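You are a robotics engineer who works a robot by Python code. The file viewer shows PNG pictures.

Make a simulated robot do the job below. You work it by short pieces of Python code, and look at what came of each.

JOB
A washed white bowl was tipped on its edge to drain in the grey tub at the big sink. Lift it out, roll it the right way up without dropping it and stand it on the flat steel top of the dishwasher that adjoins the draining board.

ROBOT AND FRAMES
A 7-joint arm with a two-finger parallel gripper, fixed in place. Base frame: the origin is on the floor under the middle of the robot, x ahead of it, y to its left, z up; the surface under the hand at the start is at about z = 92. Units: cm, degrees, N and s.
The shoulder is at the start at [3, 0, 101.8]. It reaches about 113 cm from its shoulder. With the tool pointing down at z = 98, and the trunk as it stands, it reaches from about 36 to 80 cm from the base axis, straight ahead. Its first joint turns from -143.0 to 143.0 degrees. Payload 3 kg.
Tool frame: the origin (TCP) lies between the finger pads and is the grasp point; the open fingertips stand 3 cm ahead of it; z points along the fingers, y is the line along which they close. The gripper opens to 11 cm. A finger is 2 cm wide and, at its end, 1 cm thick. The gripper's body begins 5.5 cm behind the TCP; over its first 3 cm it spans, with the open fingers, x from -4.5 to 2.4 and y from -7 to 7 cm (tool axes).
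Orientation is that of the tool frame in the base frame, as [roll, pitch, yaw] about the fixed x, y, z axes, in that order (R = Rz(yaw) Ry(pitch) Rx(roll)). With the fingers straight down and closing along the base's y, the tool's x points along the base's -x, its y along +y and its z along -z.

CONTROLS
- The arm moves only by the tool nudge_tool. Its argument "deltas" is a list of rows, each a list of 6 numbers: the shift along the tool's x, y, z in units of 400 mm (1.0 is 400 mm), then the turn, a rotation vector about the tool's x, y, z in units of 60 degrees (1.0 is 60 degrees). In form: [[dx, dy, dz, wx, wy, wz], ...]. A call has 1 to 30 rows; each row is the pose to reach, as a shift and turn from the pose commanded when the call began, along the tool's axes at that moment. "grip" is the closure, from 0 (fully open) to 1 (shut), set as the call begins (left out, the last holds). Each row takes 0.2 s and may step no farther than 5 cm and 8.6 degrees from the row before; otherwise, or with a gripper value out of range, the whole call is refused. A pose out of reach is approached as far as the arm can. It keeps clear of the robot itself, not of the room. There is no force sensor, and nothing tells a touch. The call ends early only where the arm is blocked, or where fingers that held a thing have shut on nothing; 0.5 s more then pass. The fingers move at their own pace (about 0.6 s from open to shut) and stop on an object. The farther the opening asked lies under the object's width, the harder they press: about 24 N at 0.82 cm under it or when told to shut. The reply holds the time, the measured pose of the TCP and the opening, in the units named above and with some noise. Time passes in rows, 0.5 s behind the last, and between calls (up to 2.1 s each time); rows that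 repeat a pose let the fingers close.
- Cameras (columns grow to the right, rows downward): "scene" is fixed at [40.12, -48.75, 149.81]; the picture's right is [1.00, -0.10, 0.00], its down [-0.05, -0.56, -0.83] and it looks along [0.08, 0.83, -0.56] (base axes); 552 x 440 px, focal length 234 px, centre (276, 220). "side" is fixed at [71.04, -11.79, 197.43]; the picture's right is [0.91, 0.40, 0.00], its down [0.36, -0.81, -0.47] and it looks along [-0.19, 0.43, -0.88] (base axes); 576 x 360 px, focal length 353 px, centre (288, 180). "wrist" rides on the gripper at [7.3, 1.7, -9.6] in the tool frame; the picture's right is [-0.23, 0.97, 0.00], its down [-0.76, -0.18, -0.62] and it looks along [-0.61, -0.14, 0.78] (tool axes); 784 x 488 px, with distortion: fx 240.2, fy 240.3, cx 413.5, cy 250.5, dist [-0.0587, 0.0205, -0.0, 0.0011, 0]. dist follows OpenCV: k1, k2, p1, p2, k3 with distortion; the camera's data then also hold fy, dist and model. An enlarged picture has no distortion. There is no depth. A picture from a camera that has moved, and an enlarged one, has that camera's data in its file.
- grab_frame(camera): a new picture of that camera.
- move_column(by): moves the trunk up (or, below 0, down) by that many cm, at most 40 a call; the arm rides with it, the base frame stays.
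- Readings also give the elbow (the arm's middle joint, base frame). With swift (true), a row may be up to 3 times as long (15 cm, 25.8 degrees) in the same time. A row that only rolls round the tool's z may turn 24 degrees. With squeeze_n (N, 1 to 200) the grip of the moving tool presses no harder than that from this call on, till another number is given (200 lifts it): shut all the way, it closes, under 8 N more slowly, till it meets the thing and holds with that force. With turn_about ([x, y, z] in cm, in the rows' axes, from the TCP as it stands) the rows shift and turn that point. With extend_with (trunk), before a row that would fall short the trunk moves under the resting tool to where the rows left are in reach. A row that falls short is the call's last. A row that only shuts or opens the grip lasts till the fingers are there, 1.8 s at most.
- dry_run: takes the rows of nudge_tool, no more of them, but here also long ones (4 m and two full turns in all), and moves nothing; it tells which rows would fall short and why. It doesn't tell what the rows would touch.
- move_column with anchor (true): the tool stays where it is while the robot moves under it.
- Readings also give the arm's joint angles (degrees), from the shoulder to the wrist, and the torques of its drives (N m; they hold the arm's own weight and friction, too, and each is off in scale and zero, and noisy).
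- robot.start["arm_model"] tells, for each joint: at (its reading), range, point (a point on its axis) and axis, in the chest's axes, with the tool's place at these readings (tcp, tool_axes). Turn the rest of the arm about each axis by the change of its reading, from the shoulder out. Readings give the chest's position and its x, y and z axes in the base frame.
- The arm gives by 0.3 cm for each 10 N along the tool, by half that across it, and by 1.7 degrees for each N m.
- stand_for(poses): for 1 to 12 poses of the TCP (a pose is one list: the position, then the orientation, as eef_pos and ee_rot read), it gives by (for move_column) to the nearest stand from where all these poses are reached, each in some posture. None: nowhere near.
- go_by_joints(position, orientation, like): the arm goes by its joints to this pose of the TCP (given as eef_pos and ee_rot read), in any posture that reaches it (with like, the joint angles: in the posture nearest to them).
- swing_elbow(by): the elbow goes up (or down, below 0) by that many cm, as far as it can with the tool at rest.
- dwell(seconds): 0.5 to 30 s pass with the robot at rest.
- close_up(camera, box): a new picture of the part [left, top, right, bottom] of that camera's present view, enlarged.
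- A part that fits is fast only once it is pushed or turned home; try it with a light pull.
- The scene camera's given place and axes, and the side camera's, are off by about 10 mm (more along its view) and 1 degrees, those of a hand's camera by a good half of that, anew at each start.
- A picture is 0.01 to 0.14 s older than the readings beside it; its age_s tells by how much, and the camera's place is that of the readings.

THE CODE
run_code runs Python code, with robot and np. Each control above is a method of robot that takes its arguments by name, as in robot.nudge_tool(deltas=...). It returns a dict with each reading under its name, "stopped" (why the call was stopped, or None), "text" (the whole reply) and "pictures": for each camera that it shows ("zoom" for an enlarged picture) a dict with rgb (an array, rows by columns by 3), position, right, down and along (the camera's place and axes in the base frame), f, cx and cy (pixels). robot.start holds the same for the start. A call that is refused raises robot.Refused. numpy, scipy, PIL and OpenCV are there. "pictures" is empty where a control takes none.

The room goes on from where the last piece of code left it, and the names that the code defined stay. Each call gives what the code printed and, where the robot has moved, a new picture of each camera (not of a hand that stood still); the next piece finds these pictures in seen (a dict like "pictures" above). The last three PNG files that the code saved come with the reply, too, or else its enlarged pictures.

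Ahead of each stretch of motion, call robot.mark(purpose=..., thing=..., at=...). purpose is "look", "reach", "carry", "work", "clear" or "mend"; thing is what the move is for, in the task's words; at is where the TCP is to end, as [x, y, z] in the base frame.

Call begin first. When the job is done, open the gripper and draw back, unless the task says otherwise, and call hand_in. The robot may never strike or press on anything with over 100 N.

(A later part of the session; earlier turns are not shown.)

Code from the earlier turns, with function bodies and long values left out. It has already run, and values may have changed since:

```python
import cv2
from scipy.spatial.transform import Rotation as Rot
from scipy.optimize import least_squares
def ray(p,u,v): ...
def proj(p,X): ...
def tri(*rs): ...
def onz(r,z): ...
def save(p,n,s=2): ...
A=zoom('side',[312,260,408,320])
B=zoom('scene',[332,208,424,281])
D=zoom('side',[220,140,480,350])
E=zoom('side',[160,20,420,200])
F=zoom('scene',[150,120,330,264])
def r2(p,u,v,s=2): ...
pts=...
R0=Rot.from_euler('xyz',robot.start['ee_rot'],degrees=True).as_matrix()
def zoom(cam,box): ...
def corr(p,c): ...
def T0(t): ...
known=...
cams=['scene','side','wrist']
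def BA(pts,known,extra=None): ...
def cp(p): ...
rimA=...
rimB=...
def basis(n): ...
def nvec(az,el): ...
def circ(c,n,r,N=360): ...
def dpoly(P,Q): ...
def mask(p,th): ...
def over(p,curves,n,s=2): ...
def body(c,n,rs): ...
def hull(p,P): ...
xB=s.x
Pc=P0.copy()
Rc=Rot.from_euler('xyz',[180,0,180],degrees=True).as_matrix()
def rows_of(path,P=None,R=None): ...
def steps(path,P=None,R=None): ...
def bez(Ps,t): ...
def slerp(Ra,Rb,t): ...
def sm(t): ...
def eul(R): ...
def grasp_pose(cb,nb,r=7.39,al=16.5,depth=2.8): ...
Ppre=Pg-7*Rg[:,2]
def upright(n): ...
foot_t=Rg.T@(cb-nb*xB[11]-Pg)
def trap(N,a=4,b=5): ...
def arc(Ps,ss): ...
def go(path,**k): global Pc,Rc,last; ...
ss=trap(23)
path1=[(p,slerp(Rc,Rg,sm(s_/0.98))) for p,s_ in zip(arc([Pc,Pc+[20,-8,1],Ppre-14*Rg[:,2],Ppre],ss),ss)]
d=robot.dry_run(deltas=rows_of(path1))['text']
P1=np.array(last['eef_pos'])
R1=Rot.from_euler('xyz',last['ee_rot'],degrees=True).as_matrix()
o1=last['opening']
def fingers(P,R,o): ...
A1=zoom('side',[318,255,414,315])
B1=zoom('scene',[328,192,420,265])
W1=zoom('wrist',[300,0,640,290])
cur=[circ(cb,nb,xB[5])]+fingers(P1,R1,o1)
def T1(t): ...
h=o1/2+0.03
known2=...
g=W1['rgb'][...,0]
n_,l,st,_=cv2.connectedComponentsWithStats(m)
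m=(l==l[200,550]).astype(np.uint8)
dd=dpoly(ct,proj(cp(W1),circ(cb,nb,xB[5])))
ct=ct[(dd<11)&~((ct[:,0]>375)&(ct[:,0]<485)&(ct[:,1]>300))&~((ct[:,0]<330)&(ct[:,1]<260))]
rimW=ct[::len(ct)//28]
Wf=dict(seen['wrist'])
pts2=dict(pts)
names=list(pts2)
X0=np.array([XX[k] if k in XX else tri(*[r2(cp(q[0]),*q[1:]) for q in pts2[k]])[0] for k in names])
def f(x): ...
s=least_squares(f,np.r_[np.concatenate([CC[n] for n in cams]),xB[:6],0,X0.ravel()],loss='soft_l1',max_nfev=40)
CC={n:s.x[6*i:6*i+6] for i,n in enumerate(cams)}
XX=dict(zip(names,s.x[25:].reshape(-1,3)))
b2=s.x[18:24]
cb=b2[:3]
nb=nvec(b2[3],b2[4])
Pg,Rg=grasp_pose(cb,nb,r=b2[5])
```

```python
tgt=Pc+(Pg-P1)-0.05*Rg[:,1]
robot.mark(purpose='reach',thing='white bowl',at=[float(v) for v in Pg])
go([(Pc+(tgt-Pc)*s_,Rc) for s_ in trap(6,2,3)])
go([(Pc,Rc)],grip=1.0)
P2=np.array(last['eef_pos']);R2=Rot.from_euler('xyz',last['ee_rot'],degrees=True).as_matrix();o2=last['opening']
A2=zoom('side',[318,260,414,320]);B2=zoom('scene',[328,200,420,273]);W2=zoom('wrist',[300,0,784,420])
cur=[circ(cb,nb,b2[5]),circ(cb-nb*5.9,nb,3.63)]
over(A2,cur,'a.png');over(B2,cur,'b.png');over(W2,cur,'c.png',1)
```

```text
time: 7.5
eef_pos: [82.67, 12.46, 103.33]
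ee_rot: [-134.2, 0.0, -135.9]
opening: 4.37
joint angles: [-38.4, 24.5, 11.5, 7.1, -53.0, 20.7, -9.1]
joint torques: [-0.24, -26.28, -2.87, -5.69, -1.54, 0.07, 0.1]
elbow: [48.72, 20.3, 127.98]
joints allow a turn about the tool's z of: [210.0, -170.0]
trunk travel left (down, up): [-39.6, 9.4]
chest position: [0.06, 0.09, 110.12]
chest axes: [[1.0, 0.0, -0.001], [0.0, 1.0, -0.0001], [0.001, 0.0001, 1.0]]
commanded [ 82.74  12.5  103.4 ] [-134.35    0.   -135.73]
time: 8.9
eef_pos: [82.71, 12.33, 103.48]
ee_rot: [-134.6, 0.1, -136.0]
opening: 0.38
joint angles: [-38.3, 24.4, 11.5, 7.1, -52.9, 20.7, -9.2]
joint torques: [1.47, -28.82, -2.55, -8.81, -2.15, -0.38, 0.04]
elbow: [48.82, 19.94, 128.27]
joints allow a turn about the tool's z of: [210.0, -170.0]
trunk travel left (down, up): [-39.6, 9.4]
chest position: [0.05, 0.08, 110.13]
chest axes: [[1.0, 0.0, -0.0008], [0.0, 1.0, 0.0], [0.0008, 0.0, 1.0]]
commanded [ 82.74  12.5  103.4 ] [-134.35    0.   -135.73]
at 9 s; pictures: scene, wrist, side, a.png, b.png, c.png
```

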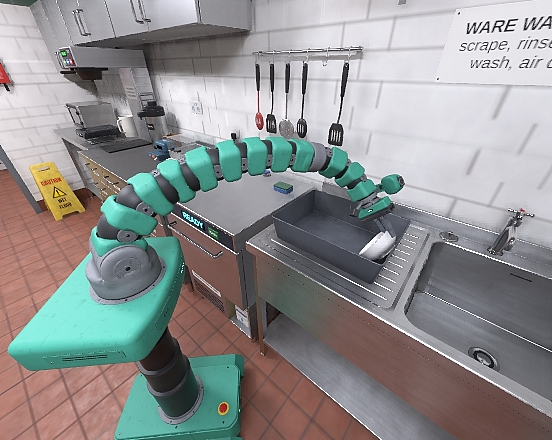

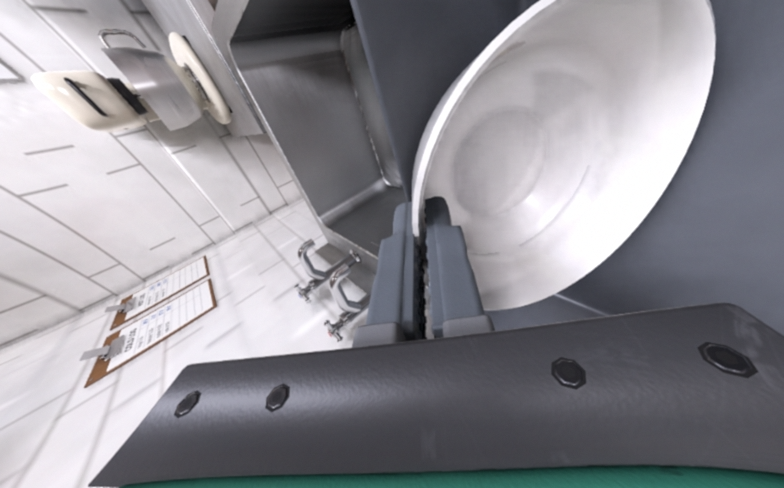

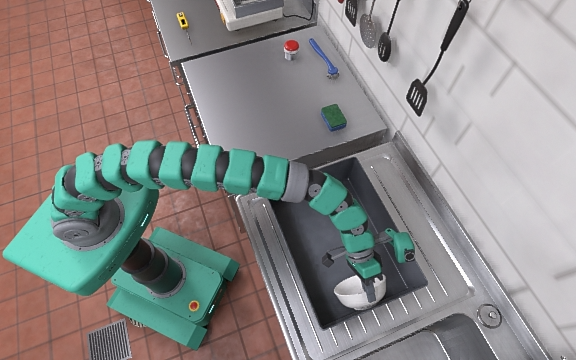

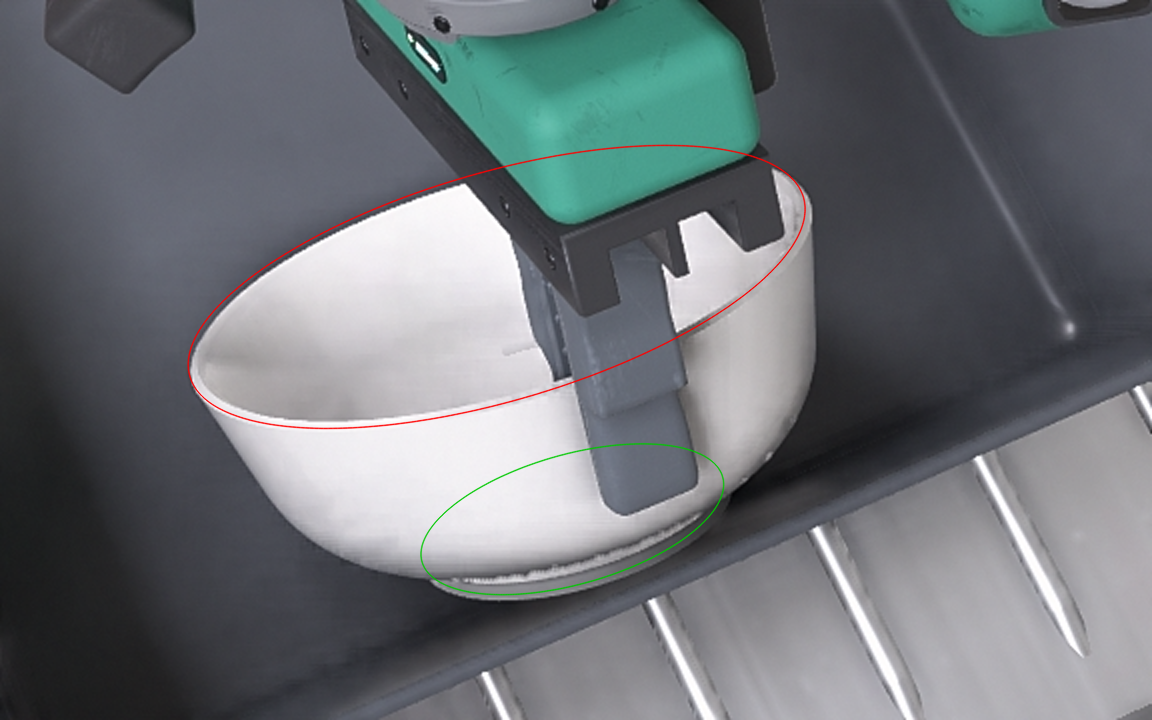

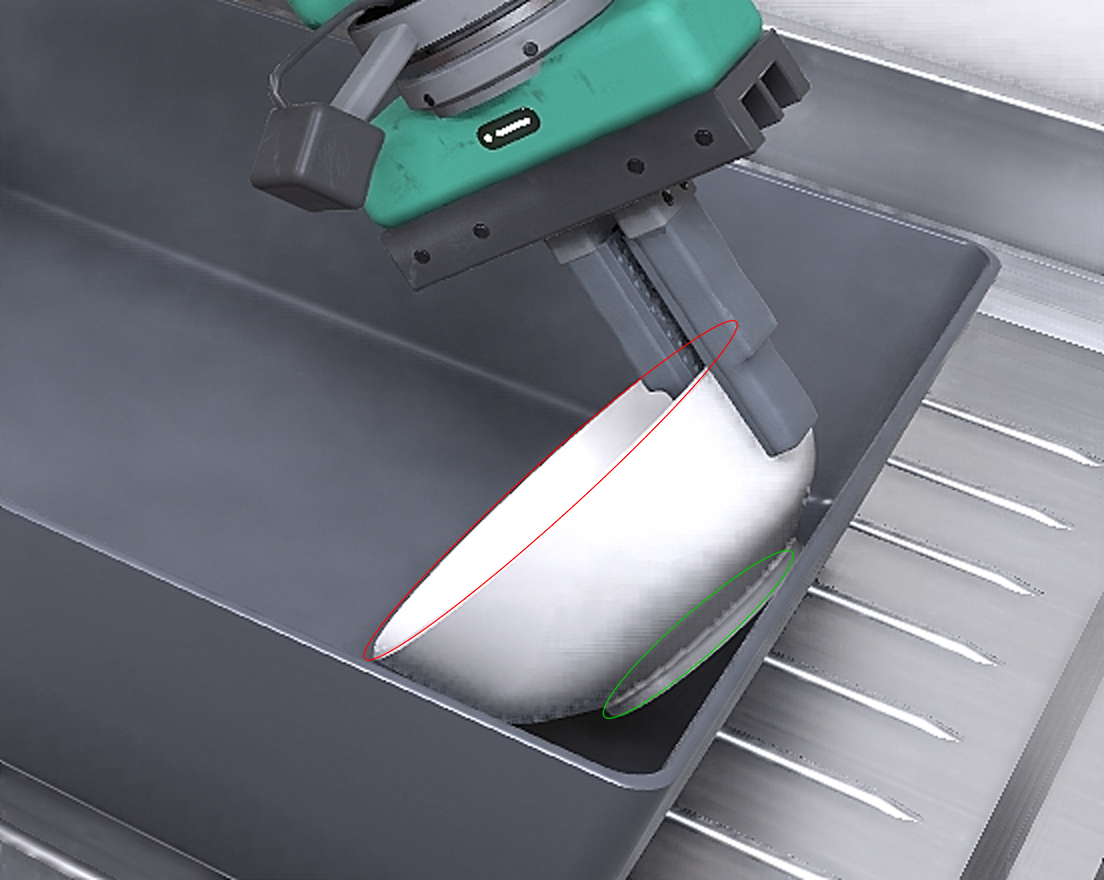

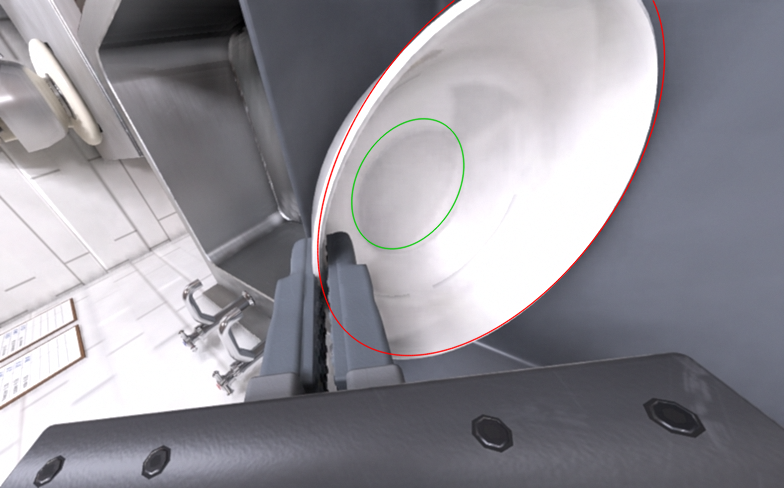

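```python
Bt=(np.vstack([body(cb,nb,xB[5:11])[::7],circ(cb-nb*5.9,nb,3.63,36)])-P2)@R2
Rup=Rot.from_euler('z',5,degrees=True).as_matrix()@upright(nb)@Rc
e=nvec(134.2,0);fr=nvec(224.2,0)
Pl=Pc+e*16+fr*1+[0,0,10.5]
ss=trap(17,4,4)
path2=[(p,slerp(Rc,Rup,sm((s_-0.08)/0.92)*0.5+0.5*np.clip((s_-0.08)/0.92,0,1))) for p,s_ in zip(arc([Pc,Pc+e*1.5+[0,0,8],Pl-e*9,Pl],ss),ss)]
print(steps(path2).max(0))
for p,r in path2:
    Q=p+Bt@r.T;print(p,round(Q[:,2].min(),1),round(((Q-XX['tub_near_sink'])@e).min(),1))
d=robot.dry_run(deltas=rows_of(path2))['text'];print(d)
assert 'every row' in d
robot.mark(purpose='carry',thing='white bowl',at=[float(v) for v in Pl])
go(path2)
```

```text
[1.65 6.54]
[ 82.71  12.54 103.66] 89.7 0.7
[ 82.61  12.64 104.3 ] 90.3 0.8
[ 82.41  12.82 105.3 ] 91.4 1.2
[ 82.04  13.14 106.63] 92.8 2.0
[ 81.48  13.61 108.1 ] 94.6 3.2
[ 80.75  14.22 109.45] 96.4 4.7
[ 79.86  14.95 110.62] 98.2 6.3
[ 78.84  15.81 111.59] 99.9 8.1
[ 77.74  16.77 112.35] 101.3 10.0
[ 76.58  17.79 112.92] 102.7 12.0
[ 75.4   18.86 113.33] 104.0 13.9
[ 74.21  19.97 113.61] 105.2 15.7
[ 73.03  21.11 113.79] 106.3 17.3
[ 72.08  22.05 113.87] 107.0 18.7
[ 71.41  22.73 113.89] 107.4 19.7
[ 71.    23.14 113.9 ] 107.6 20.2
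[ 70.87  23.28 113.9 ] 107.7 20.4
would fall short: row 11, 12, 13, 14, 15, 16, 17 (row 11: joint 6 at its end (1 is at the shoulder); short by 1.6 cm and 6.0 degrees; no clear posture reaches the last pose from here; it does with the tool turned by [-10.0, -11.0, 0.0] degrees about the base axes; with extend_with the robot looks for a place from which the rows are in reach)
Traceback (most recent call last):
  File "code15", line 11, in <module>
    assert 'every row' in d
           ^^^^^^^^^^^^^^^^
AssertionError
at 9 s; pictures: scene, wrist, side
```

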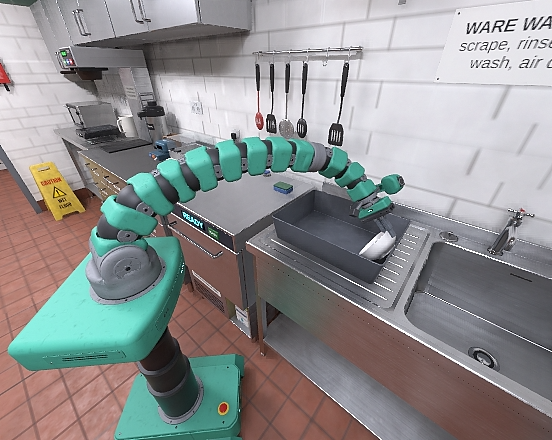

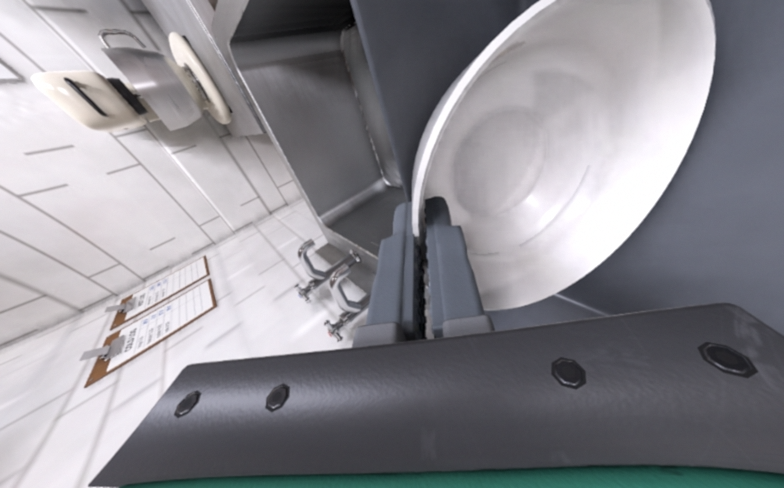

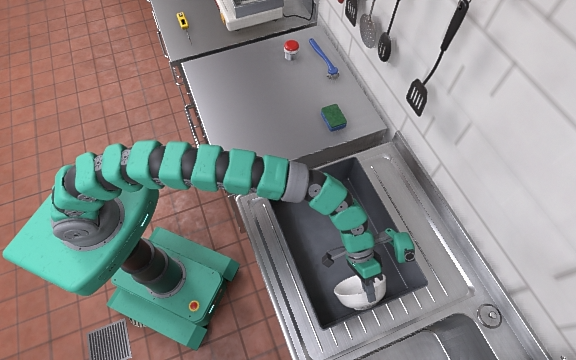

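```python
def mk(de,df,dz,yaw,N=20):
    Rup=Rot.from_euler('z',yaw,degrees=True).as_matrix()@upright(nb)@Rc
    Pl=Pc+e*de+fr*df+[0,0,dz];ss=trap(N,5,4)
    return [(p,slerp(Rc,Rup,sm((s_-0.06)/0.94)*0.3+0.7*np.clip((s_-0.06)/0.94,0,1))) for p,s_ in zip(arc([Pc,Pc+e*2+[0,0,dz*.9],Pl-e*de*.6-fr*df*.3,Pl],ss),ss)]
am=robot.start['arm_model']
def fk(q):
    R=np.eye(3);t=np.zeros(3)
    for qi,a0,p,ax in zip(q,am['at'],am['point'],am['axis']):
        r=Rot.from_rotvec(np.array(ax)*np.radians(qi-a0)).as_matrix();p=np.array(p);t=t+R@(p-r@p);R=R@r
    return R@np.array(am['tcp'])+t+np.array(last['chest position']),R@np.array(am['tool_axes']).T
print(fk(last['joint angles'])[0])
def ik(path,q):
    out=[]
    for p,r in path:
        def f(x):
            P,R=fk(x);return np.r_[P-p,np.degrees(Rot.from_matrix(R.T@r).as_rotvec()),(x-q)*0.01]
        q=least_squares(f,q).x;out.append(q)
    return np.array(out)
for a in [(28,5,10,0),(32,6,9.5,0),(32,6,9.5,-8),(36,6,9,0)]:
    pa=mk(*a);Rp=pa[-1][1];Pp=np.array([28,55,91.45])-Rp@foot_t
    ex=[(Pp-e*8+[0,0,12],Rp),(Pp,Rp)]
    print(a,pa[-1][0],robot.dry_run(deltas=rows_of(pa+ex))['text']);print(ik(pa+ex,np.array(last['joint angles']))[[8,13,19,20,21]])
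```

```text
[ 77.75   8.49 102.08]
(28, 5, 10, 0) [ 59.64  29.09 113.4 ] every row is in reach
[[-25.93  20.92   2.07   4.53 -22.63  30.03 -23.99]
 [-32.27  18.21   7.97   7.3   -7.63  31.91 -25.76]
 [-37.1   17.04  11.65   9.44   0.66  31.94 -24.77]
 [-49.06  14.93   5.08  18.09  10.5   21.14  -7.14]
 [-55.76  19.72   4.37  17.51  15.76  16.79  -6.11]]
(32, 6, 9.5, 0) [ 56.13  31.26 112.9 ] every row is in reach
[[-27.8   19.94   2.48   6.67 -23.49  28.44 -20.66]
 [-34.86  17.13   8.55   9.61  -8.99  29.86 -22.72]
 [-40.19  15.96  12.26  11.72  -0.79  29.62 -21.8 ]
 [-50.87  14.86   6.64  18.02   8.    21.18  -6.35]
 [-57.76  19.67   6.11  17.44  13.4   16.84  -5.57]]
(32, 6, 9.5, -8) [ 56.13  31.26 112.9 ] every row is in reach
[[-28.3   19.98   2.81   6.59 -23.88  28.54 -17.72]
 [-35.65  16.93   9.25   9.86  -9.69  29.34 -16.69]
 [-40.93  15.55  13.19  12.27  -1.71  28.45 -14.28]
 [-51.23  14.34   7.1   19.21   7.3   19.31   1.23]
 [-58.77  19.3    7.01  18.61  12.73  14.84   1.46]]
(36, 6, 9, 0) [ 53.34  34.13 112.4 ] every row is in reach
[[-29.47  19.45   2.6    7.87 -24.07  27.6  -17.89]
 [-37.38  16.66   8.69  10.8   -9.49  28.7  -19.59]
 [-43.38  15.58  12.37  12.82  -0.97  28.22 -18.48]
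 [-52.17  14.8    7.75  17.95   6.2   21.22  -5.77]
 [-59.19  19.62   7.35  17.37  11.7   16.9   -5.18]]
at 9 s; pictures: scene, wrist, side
```

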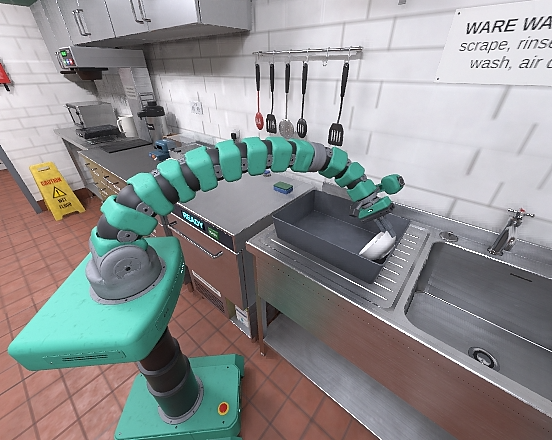

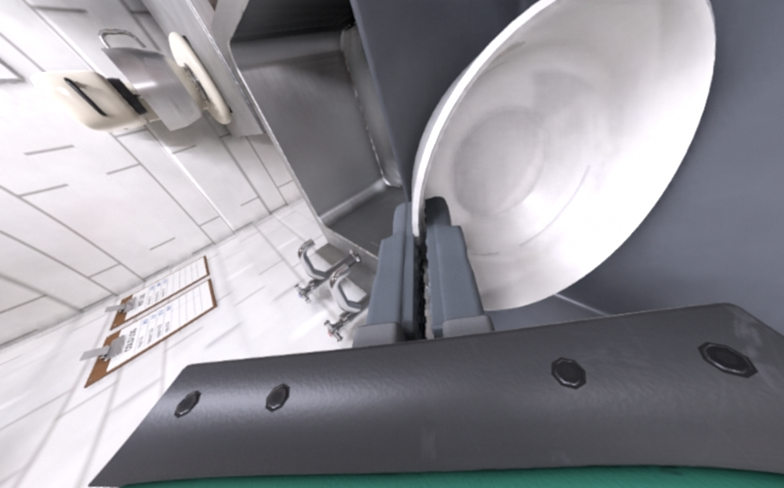

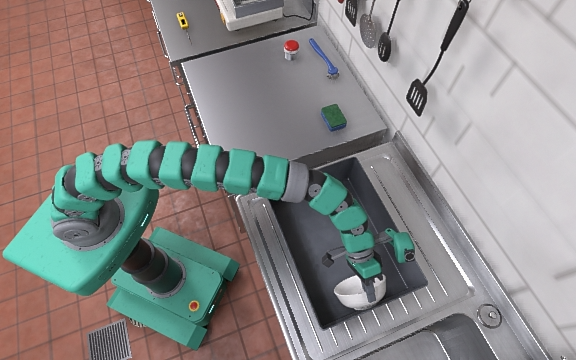

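```python
path2=mk(28,5,10,0);print(steps(path2).max(0))
print([(round(float((p+Bt@r.T)[:,2].min()),1),round(float(((p+Bt@r.T-XX['tub_near_sink'])@e).min()),1)) for p,r in path2])
robot.mark(purpose='carry',thing='white bowl',at=[float(v) for v in path2[-1][0]])
go(path2)
P3=np.array(last['eef_pos']);R3=Rot.from_euler('xyz',last['ee_rot'],degrees=True).as_matrix()
c3=P3+R3@R2.T@(cb-P2);n3=R3@R2.T@nb
def zat(cam,X,w,h):
    p=dict(robot.start['pictures'][cam]);p['cam']=cam;u,v=proj(cp(p),X)[0]
    return zoom(cam,[int(u-w/2),int(v-h/2),int(u-w/2)+w,int(v-h/2)+h])
A3=zat('side',c3,112,70);B3=zat('scene',c3,92,73);W3=zoom('wrist',[300,0,784,420])
cur=[circ(c3,n3,b2[5]),circ(c3-n3*5.9,n3,3.63)]
over(A3,cur,'a.png');over(B3,cur,'b.png');over(W3,cur,'c.png',1)
```

```text
[2.12 4.94]
[(89.7, 0.7), (90.4, 0.9), (91.4, 1.3), (92.8, 2.2), (94.5, 3.6), (96.3, 5.6), (97.7, 7.8), (99.0, 10.0), (100.2, 12.4), (101.1, 14.8), (101.9, 17.2), (102.8, 19.6), (103.6, 22.0), (104.4, 24.2), (105.2, 26.4), (105.9, 28.5), (106.5, 30.2), (106.9, 31.5), (107.1, 32.2), (107.2, 32.5)]
time: 14.0
eef_pos: [59.63, 28.96, 113.34]
ee_rot: [163.6, 0.0, -135.5]
opening: 0.38
joint angles: [-47.0, 17.0, 17.6, 7.9, -6.6, 33.0, -25.4]
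joint torques: [0.58, -26.44, -6.41, -7.16, 1.12, -0.02, -0.12]
elbow: [42.67, 15.78, 142.01]
joints allow a turn about the tool's z of: [200.0, -140.0]
trunk travel left (down, up): [-39.6, 9.4]
chest position: [0.04, 0.08, 110.07]
chest axes: [[1.0, 0.0, -0.0008], [0.0, 1.0, 0.0], [0.0008, 0.0, 1.0]]
commanded [ 59.64  29.09 113.4 ] [ 163.41    0.06 -135.77]
at 14 s; pictures: scene, wrist, side, a.png, b.png, c.png
```

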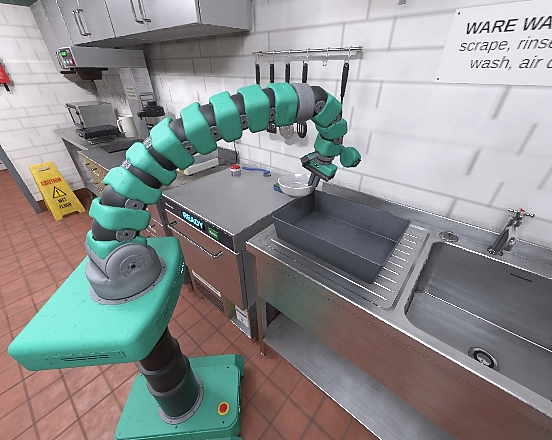

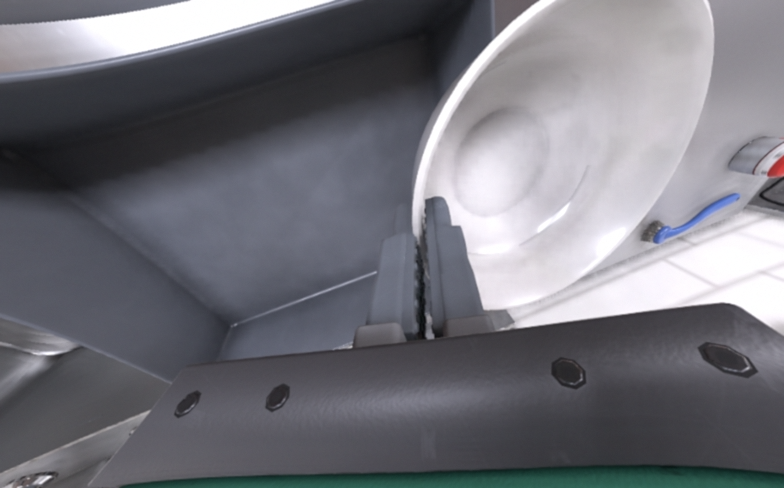

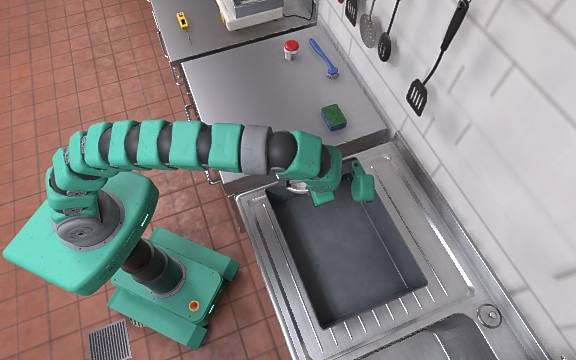

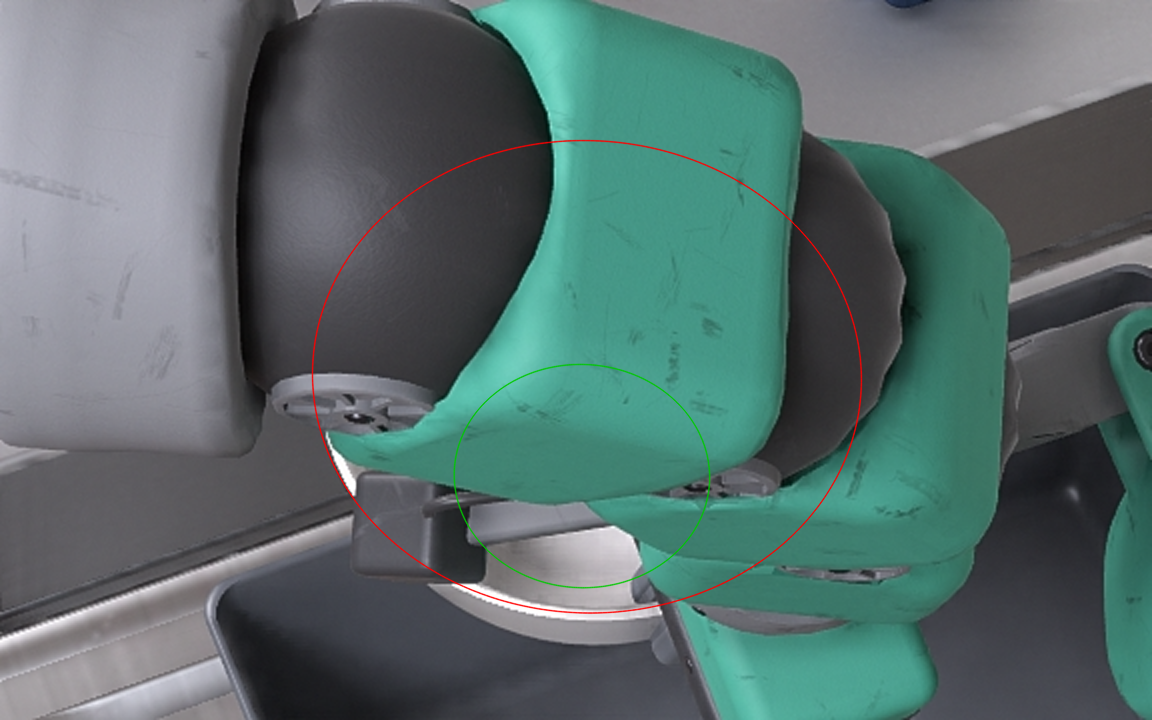

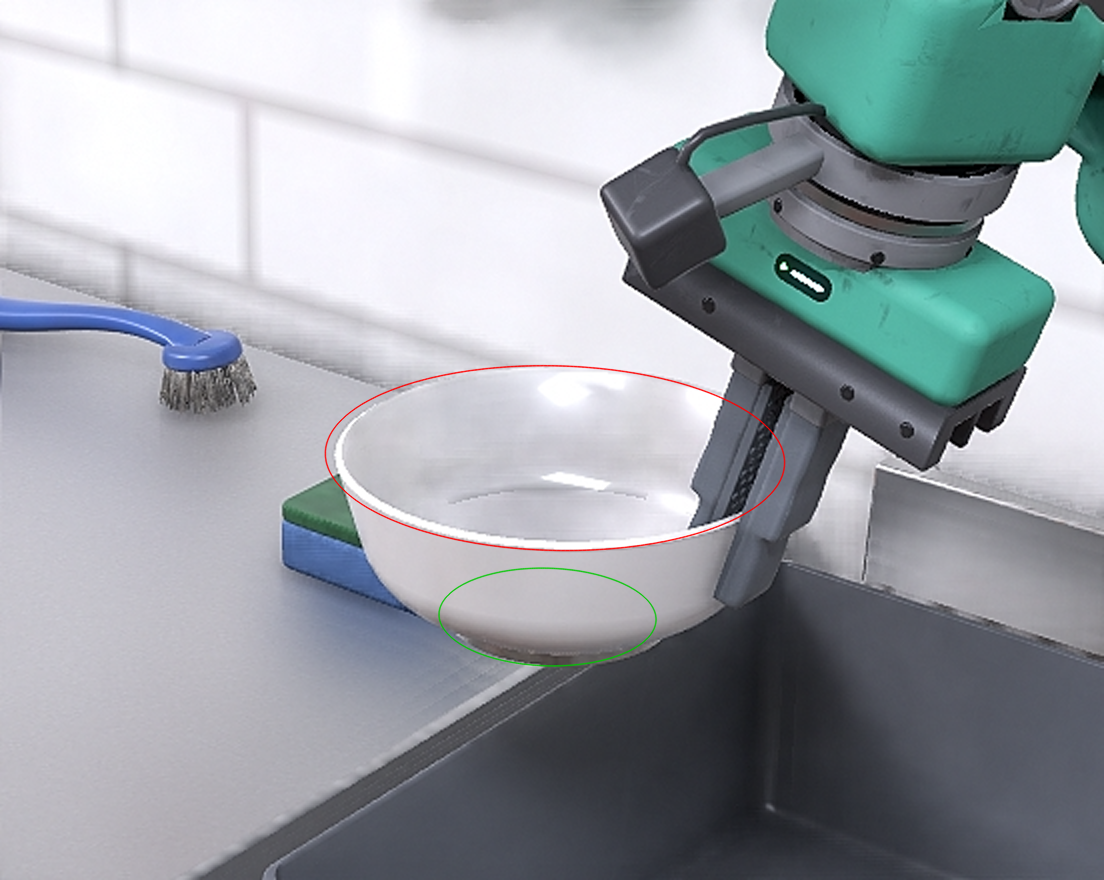

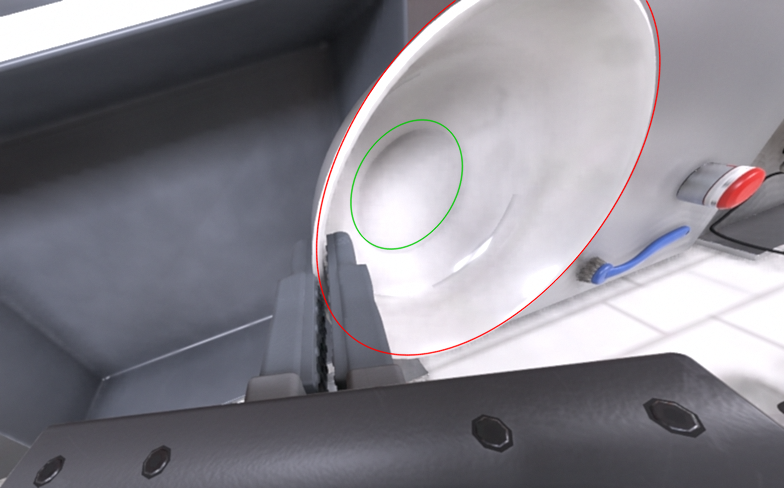

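```python
off=(c3-n3*5.9)-P3;print(off,n3)
Ph=np.array([27,56,93.0])-off
ss=trap(17,3,6)
path3=[(p,Rc) for p in arc([Pc,Pc+e*20,Ph+[0,0,12]-e*1,Ph],ss)]
print(steps(path3).max(0))
print([(round(float((p+Bt@r.T)[:,2].min()),1),round(float(((p+Bt@r.T-XX['tub_near_dw'])@e).min()),1)) for p,r in path3])
d=robot.dry_run(deltas=rows_of(path3))['text'];print(d);assert 'every row' in d
robot.mark(purpose='carry',thing='white bowl',at=[float(v) for v in Ph])
go(path3)
P4=np.array(last['eef_pos']);R4=Rot.from_euler('xyz',last['ee_rot'],degrees=True).as_matrix();tq4=last['joint torques']
c4=P4+R4@R2.T@(cb-P2);n4=R4@R2.T@nb
A4=zat('side',c4,96,60);B4=zat('scene',c4,92,73);W4=zoom('wrist',[0,0,784,488])
cur=[circ(c4,n4,b2[5]),circ(c4-n4*5.9,n4,3.63)]
over(A4,cur,'a.png');over(B4,cur,'b.png');over(W4,cur,'c.png',2)
```

```text
[-5.15  5.37 -6.24] [-0.01  0.    1.  ]
[3.34 0.  ]
[(107.2, -10.2), (107.2, -8.5), (107.1, -5.8), (107.0, -2.5), (106.8, 0.9), (106.5, 4.2), (106.0, 7.5), (105.4, 10.7), (104.4, 13.9), (103.1, 16.9), (101.3, 19.6), (99.2, 21.5), (97.1, 22.7), (95.4, 23.3), (94.1, 23.5), (93.3, 23.6), (93.0, 23.7)]
every row is in reach
time: 17.7
eef_pos: [32.07, 50.61, 99.21]
ee_rot: [163.6, 0.1, -135.6]
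opening: 0.38
joint angles: [-62.5, 14.4, 10.7, 21.7, 1.5, 15.7, 2.0]
joint torques: [0.37, -26.45, -2.55, -5.63, 0.66, -0.18, -0.06]
elbow: [29.39, 30.58, 139.33]
joints allow a turn about the tool's z of: [180.0, -180.0]
trunk travel left (down, up): [-39.6, 9.4]
chest position: [0.02, 0.11, 110.09]
chest axes: [[1.0, 0.0, -0.0005], [0.0, 1.0, -0.0003], [0.0005, 0.0003, 1.0]]
commanded [32.15 50.63 99.24] [ 163.41    0.06 -135.77]
at 18 s; pictures: scene, wrist, side, a.png, b.png, c.png
```

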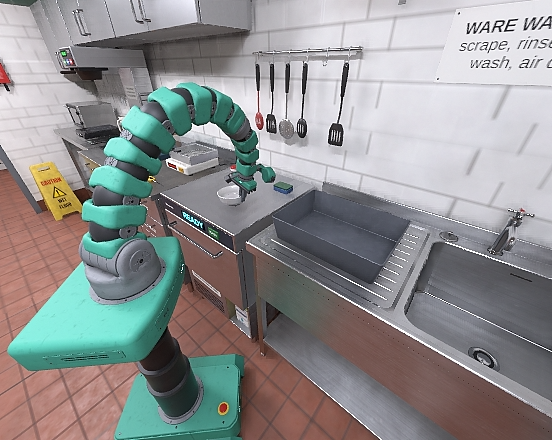

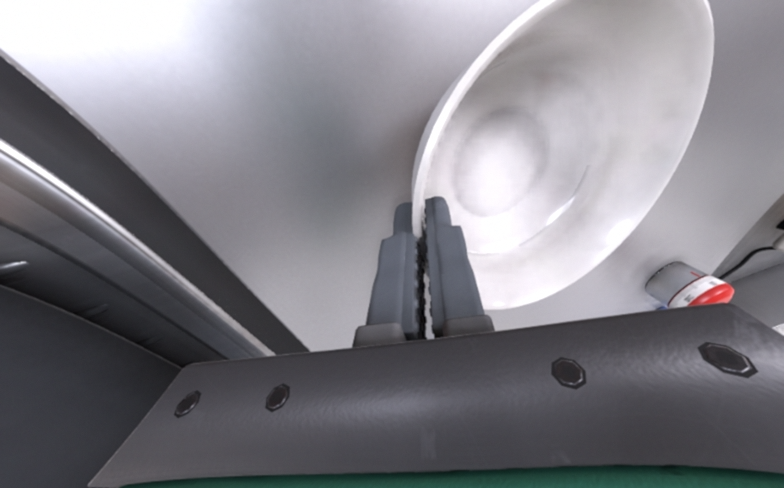

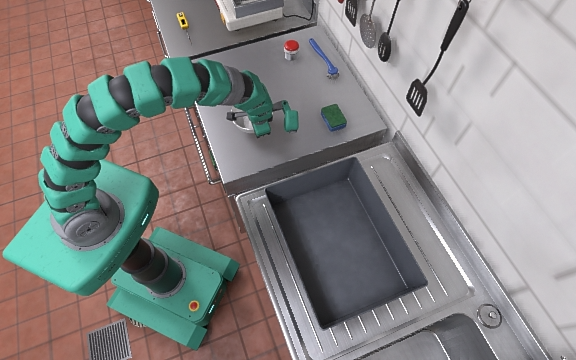

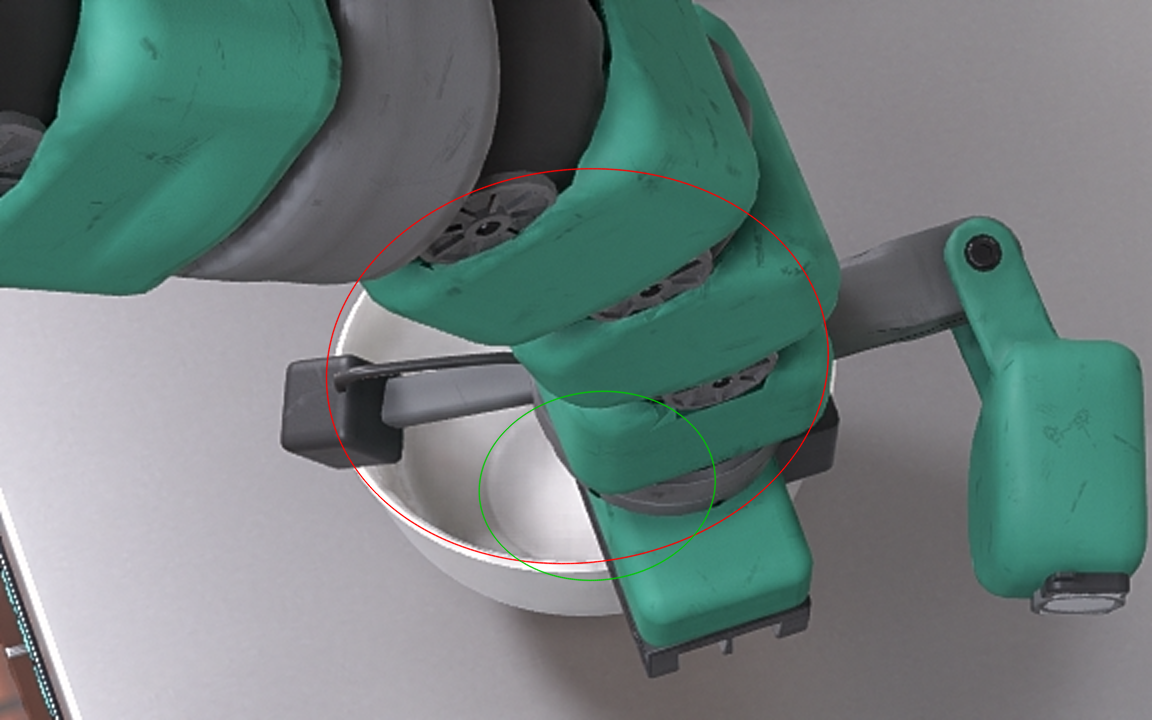

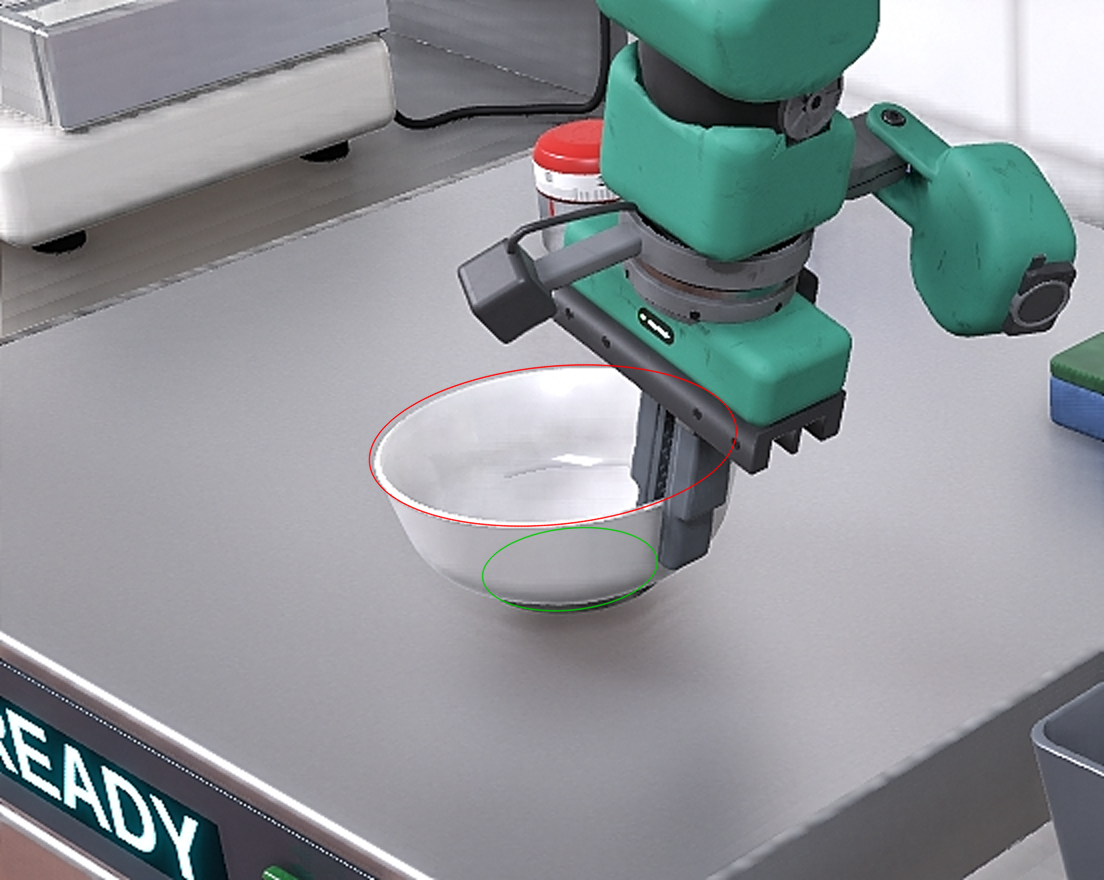

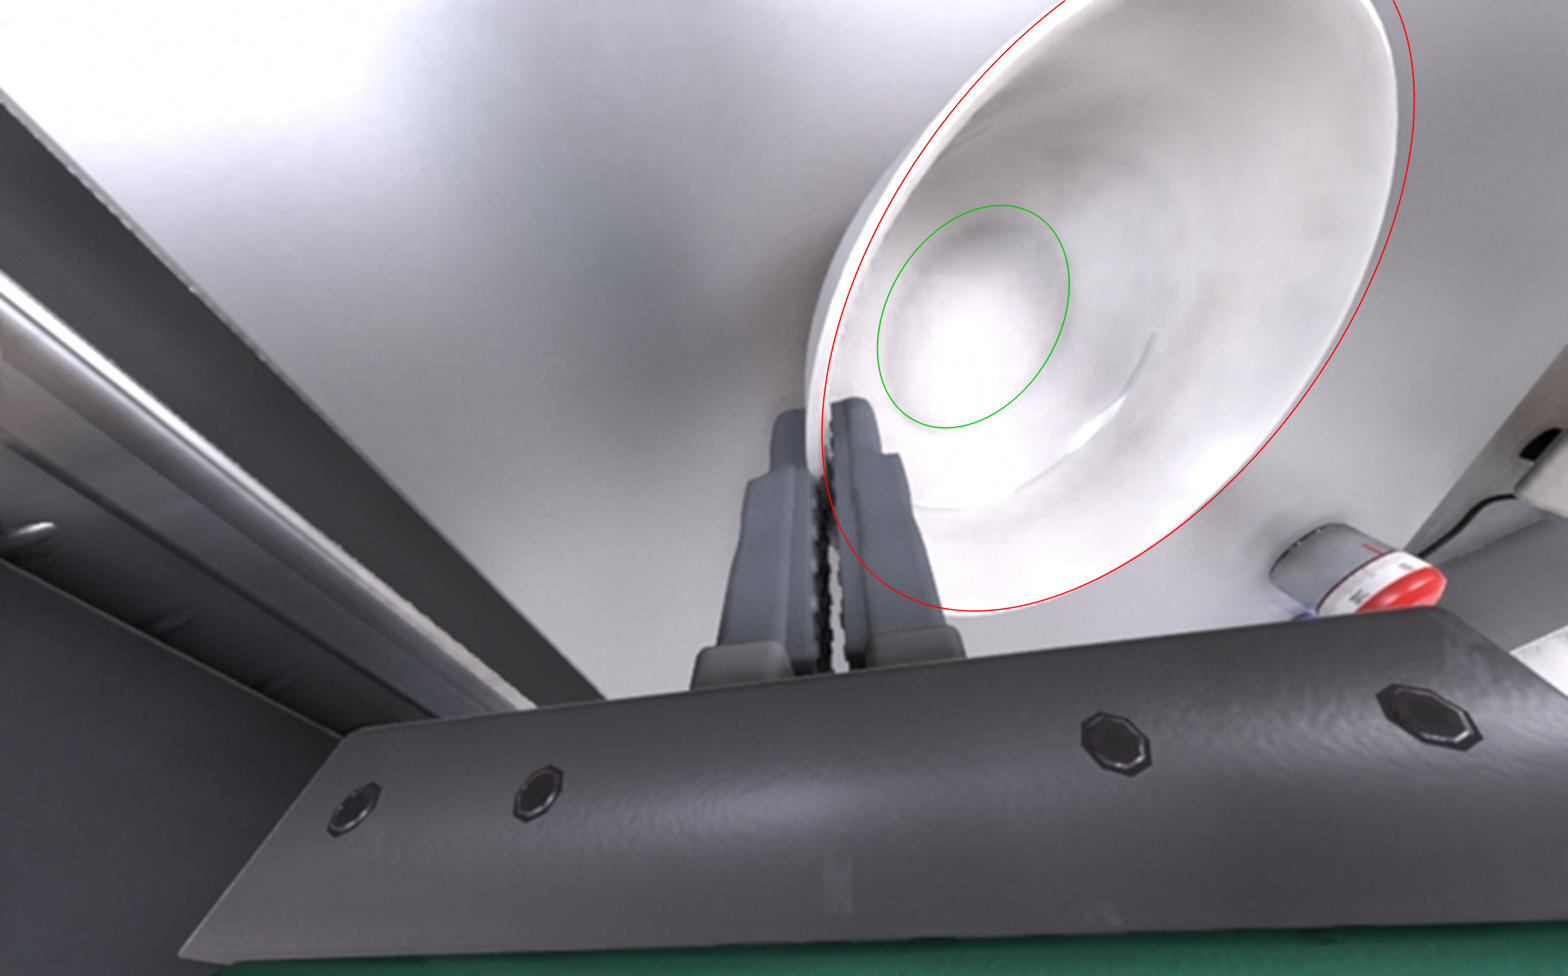

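```python
def plane(p,a,b):
    o,d1=r2(cp(p),*a);_,d2=r2(cp(p),*b);n=np.cross(d1,d2);return n/np.linalg.norm(n),o
for pl in (plane(E,(311,655),(962,432)),plane(F,(519,705),(1011,408))):
    for uv in [(0,97),(608,698)]:
        o,d=r2(cp(W4),*uv);print(o+d*((pl[1]-o)@pl[0])/(d@pl[0]))
Pd=Pc+[0,0,-1.55]
robot.mark(purpose='carry',thing='white bowl',at=[float(v) for v in Pd])
go([(Pc+(Pd-Pc)*s_,Rc) for s_ in (.3,.6,.8,.92,1)])
print(tq4)
B5=zat('scene',c4-[0,0,3],70,56);save(B5,'a.png')
```

```text
[33.34 34.39 91.56]
[49.94 51.   91.5 ]
[33.37 34.32 91.46]
[50.21 51.07 91.31]
time: 18.9
eef_pos: [32.2, 50.43, 97.92]
ee_rot: [162.7, 0.1, -135.6]
opening: 0.38
joint angles: [-62.7, 14.8, 11.5, 21.7, 1.6, 15.2, 0.6]
joint torques: [-1.21, -12.01, -3.53, 1.99, 0.45, 0.6, -0.01]
elbow: [30.1, 30.91, 138.26]
joints allow a turn about the tool's z of: [190.0, -180.0]
trunk travel left (down, up): [-39.6, 9.4]
chest position: [0.01, 0.07, 110.1]
chest axes: [[1.0, 0.0, -0.0004], [0.0, 1.0, 0.0001], [0.0004, -0.0001, 1.0]]
commanded [32.15 50.63 97.69] [ 163.41    0.06 -135.77]
[0.37, -26.45, -2.55, -5.63, 0.66, -0.18, -0.06]
at 19 s; pictures: scene, wrist, side, a.png
```

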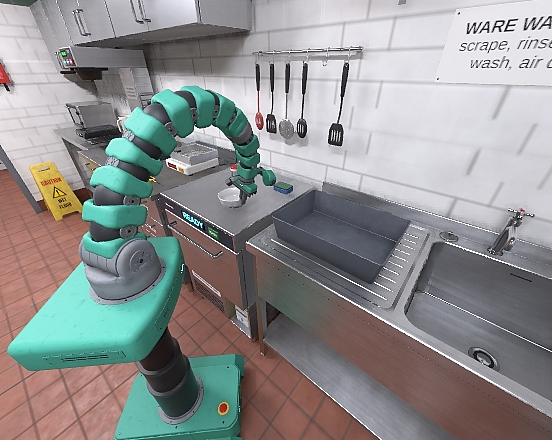

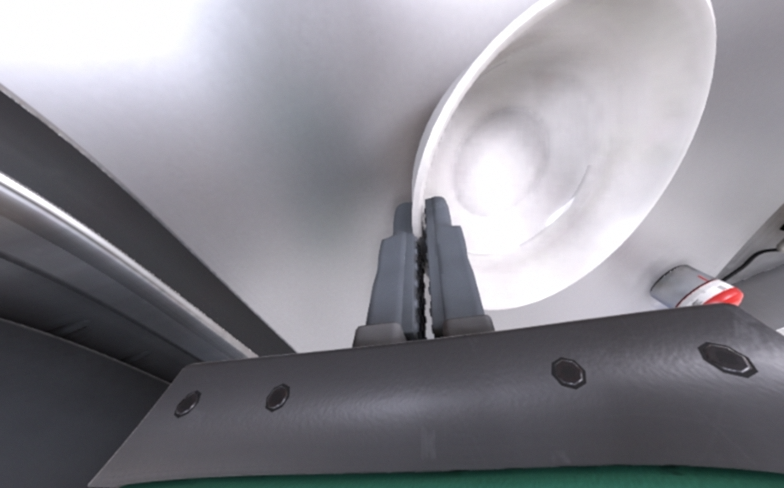

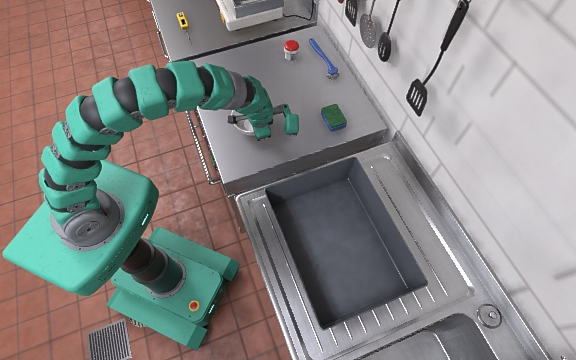

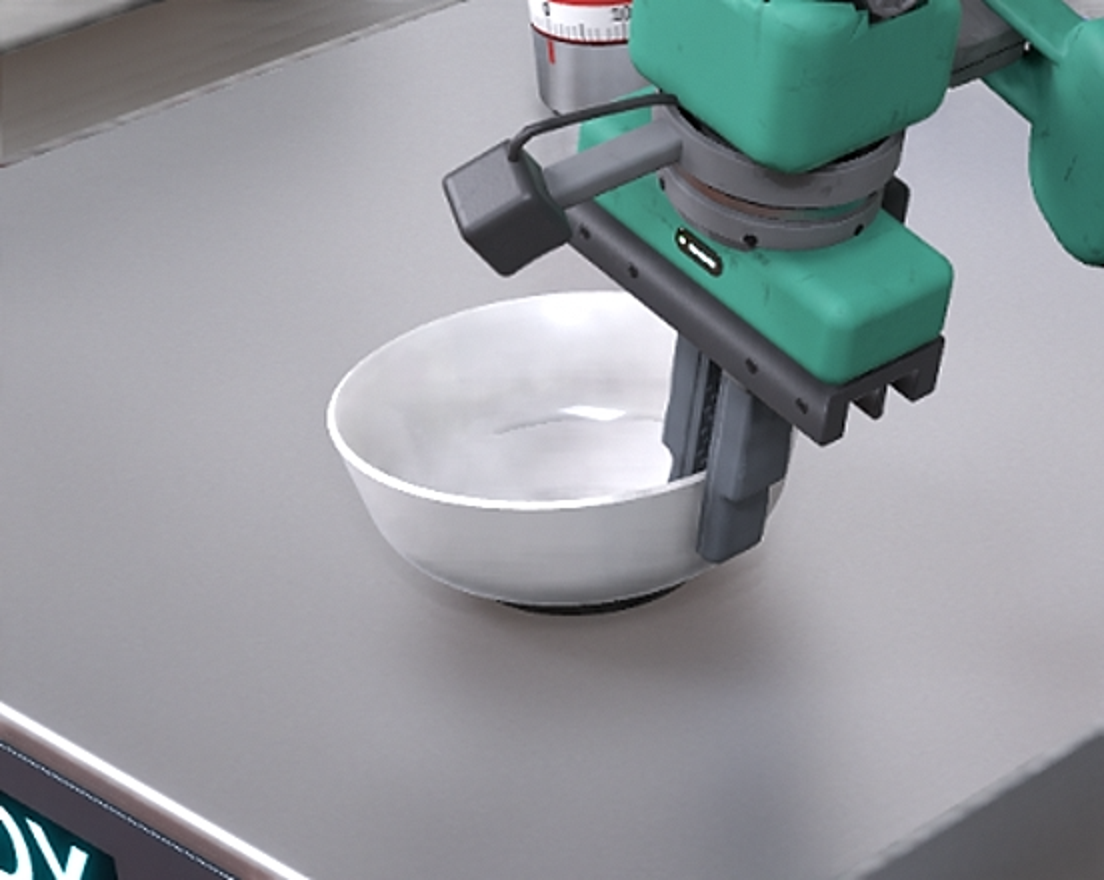

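```python
Pe=Pc-Rc[:,2]*15
pathe=[(Pc+(Pe-Pc)*s_,Rc) for s_ in trap(8,3,3)]
d=robot.dry_run(deltas=rows_of(pathe))['text'];print(d);assert 'every row' in d
robot.mark(purpose='clear',thing='white bowl',at=[float(v) for v in Pe])
go([(Pc,Rc)],grip=0.65)
assert last['opening']>3
go(pathe,grip=0.0)
B6=zoom('scene',[150,120,330,264]);save(B6,'a.png')
D6=zoom('side',[220,140,480,350]);save((D6['rgb']//2+D['rgb']//2),'b.png')
E6=zoom('side',[160,20,420,200]);save(E6,'c.png')
```

```text
every row is in reach
time: 19.7
eef_pos: [32.23, 50.64, 97.72]
ee_rot: [163.4, 0.1, -135.7]
opening: 3.85
joint angles: [-62.7, 14.9, 11.0, 21.7, 1.6, 15.1, 1.2]
joint torques: [0.35, -20.81, -3.12, -2.25, 0.35, -0.08, -0.06]
elbow: [29.84, 31.06, 138.17]
joints allow a turn about the tool's z of: [190.0, -180.0]
trunk travel left (down, up): [-39.6, 9.4]
chest position: [0.01, 0.09, 110.09]
chest axes: [[1.0, 0.0, -0.0005], [0.0, 1.0, -0.0001], [0.0005, 0.0001, 1.0]]
commanded [32.15 50.63 97.69] [ 163.41    0.06 -135.77]
time: 21.9
eef_pos: [35.04, 47.56, 112.09]
ee_rot: [163.4, 0.0, -135.7]
opening: 10.99
joint angles: [-58.4, 11.1, 9.3, 19.5, 1.2, 22.0, 3.0]
joint torques: [0.25, -19.41, -3.19, -3.29, 0.47, -0.05, -0.06]
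elbow: [28.56, 25.33, 147.24]
joints allow a turn about the tool's z of: [180.0, -180.0]
trunk travel left (down, up): [-39.6, 9.4]
chest position: [0.01, 0.09, 110.09]
chest axes: [[1.0, 0.0, -0.0005], [0.0, 1.0, -0.0001], [0.0005, 0.0001, 1.0]]
commanded [ 35.12  47.56 112.06] [ 163.41    0.06 -135.77]
at 22 s; pictures: scene, wrist, side, a.png, b.png, c.png
```

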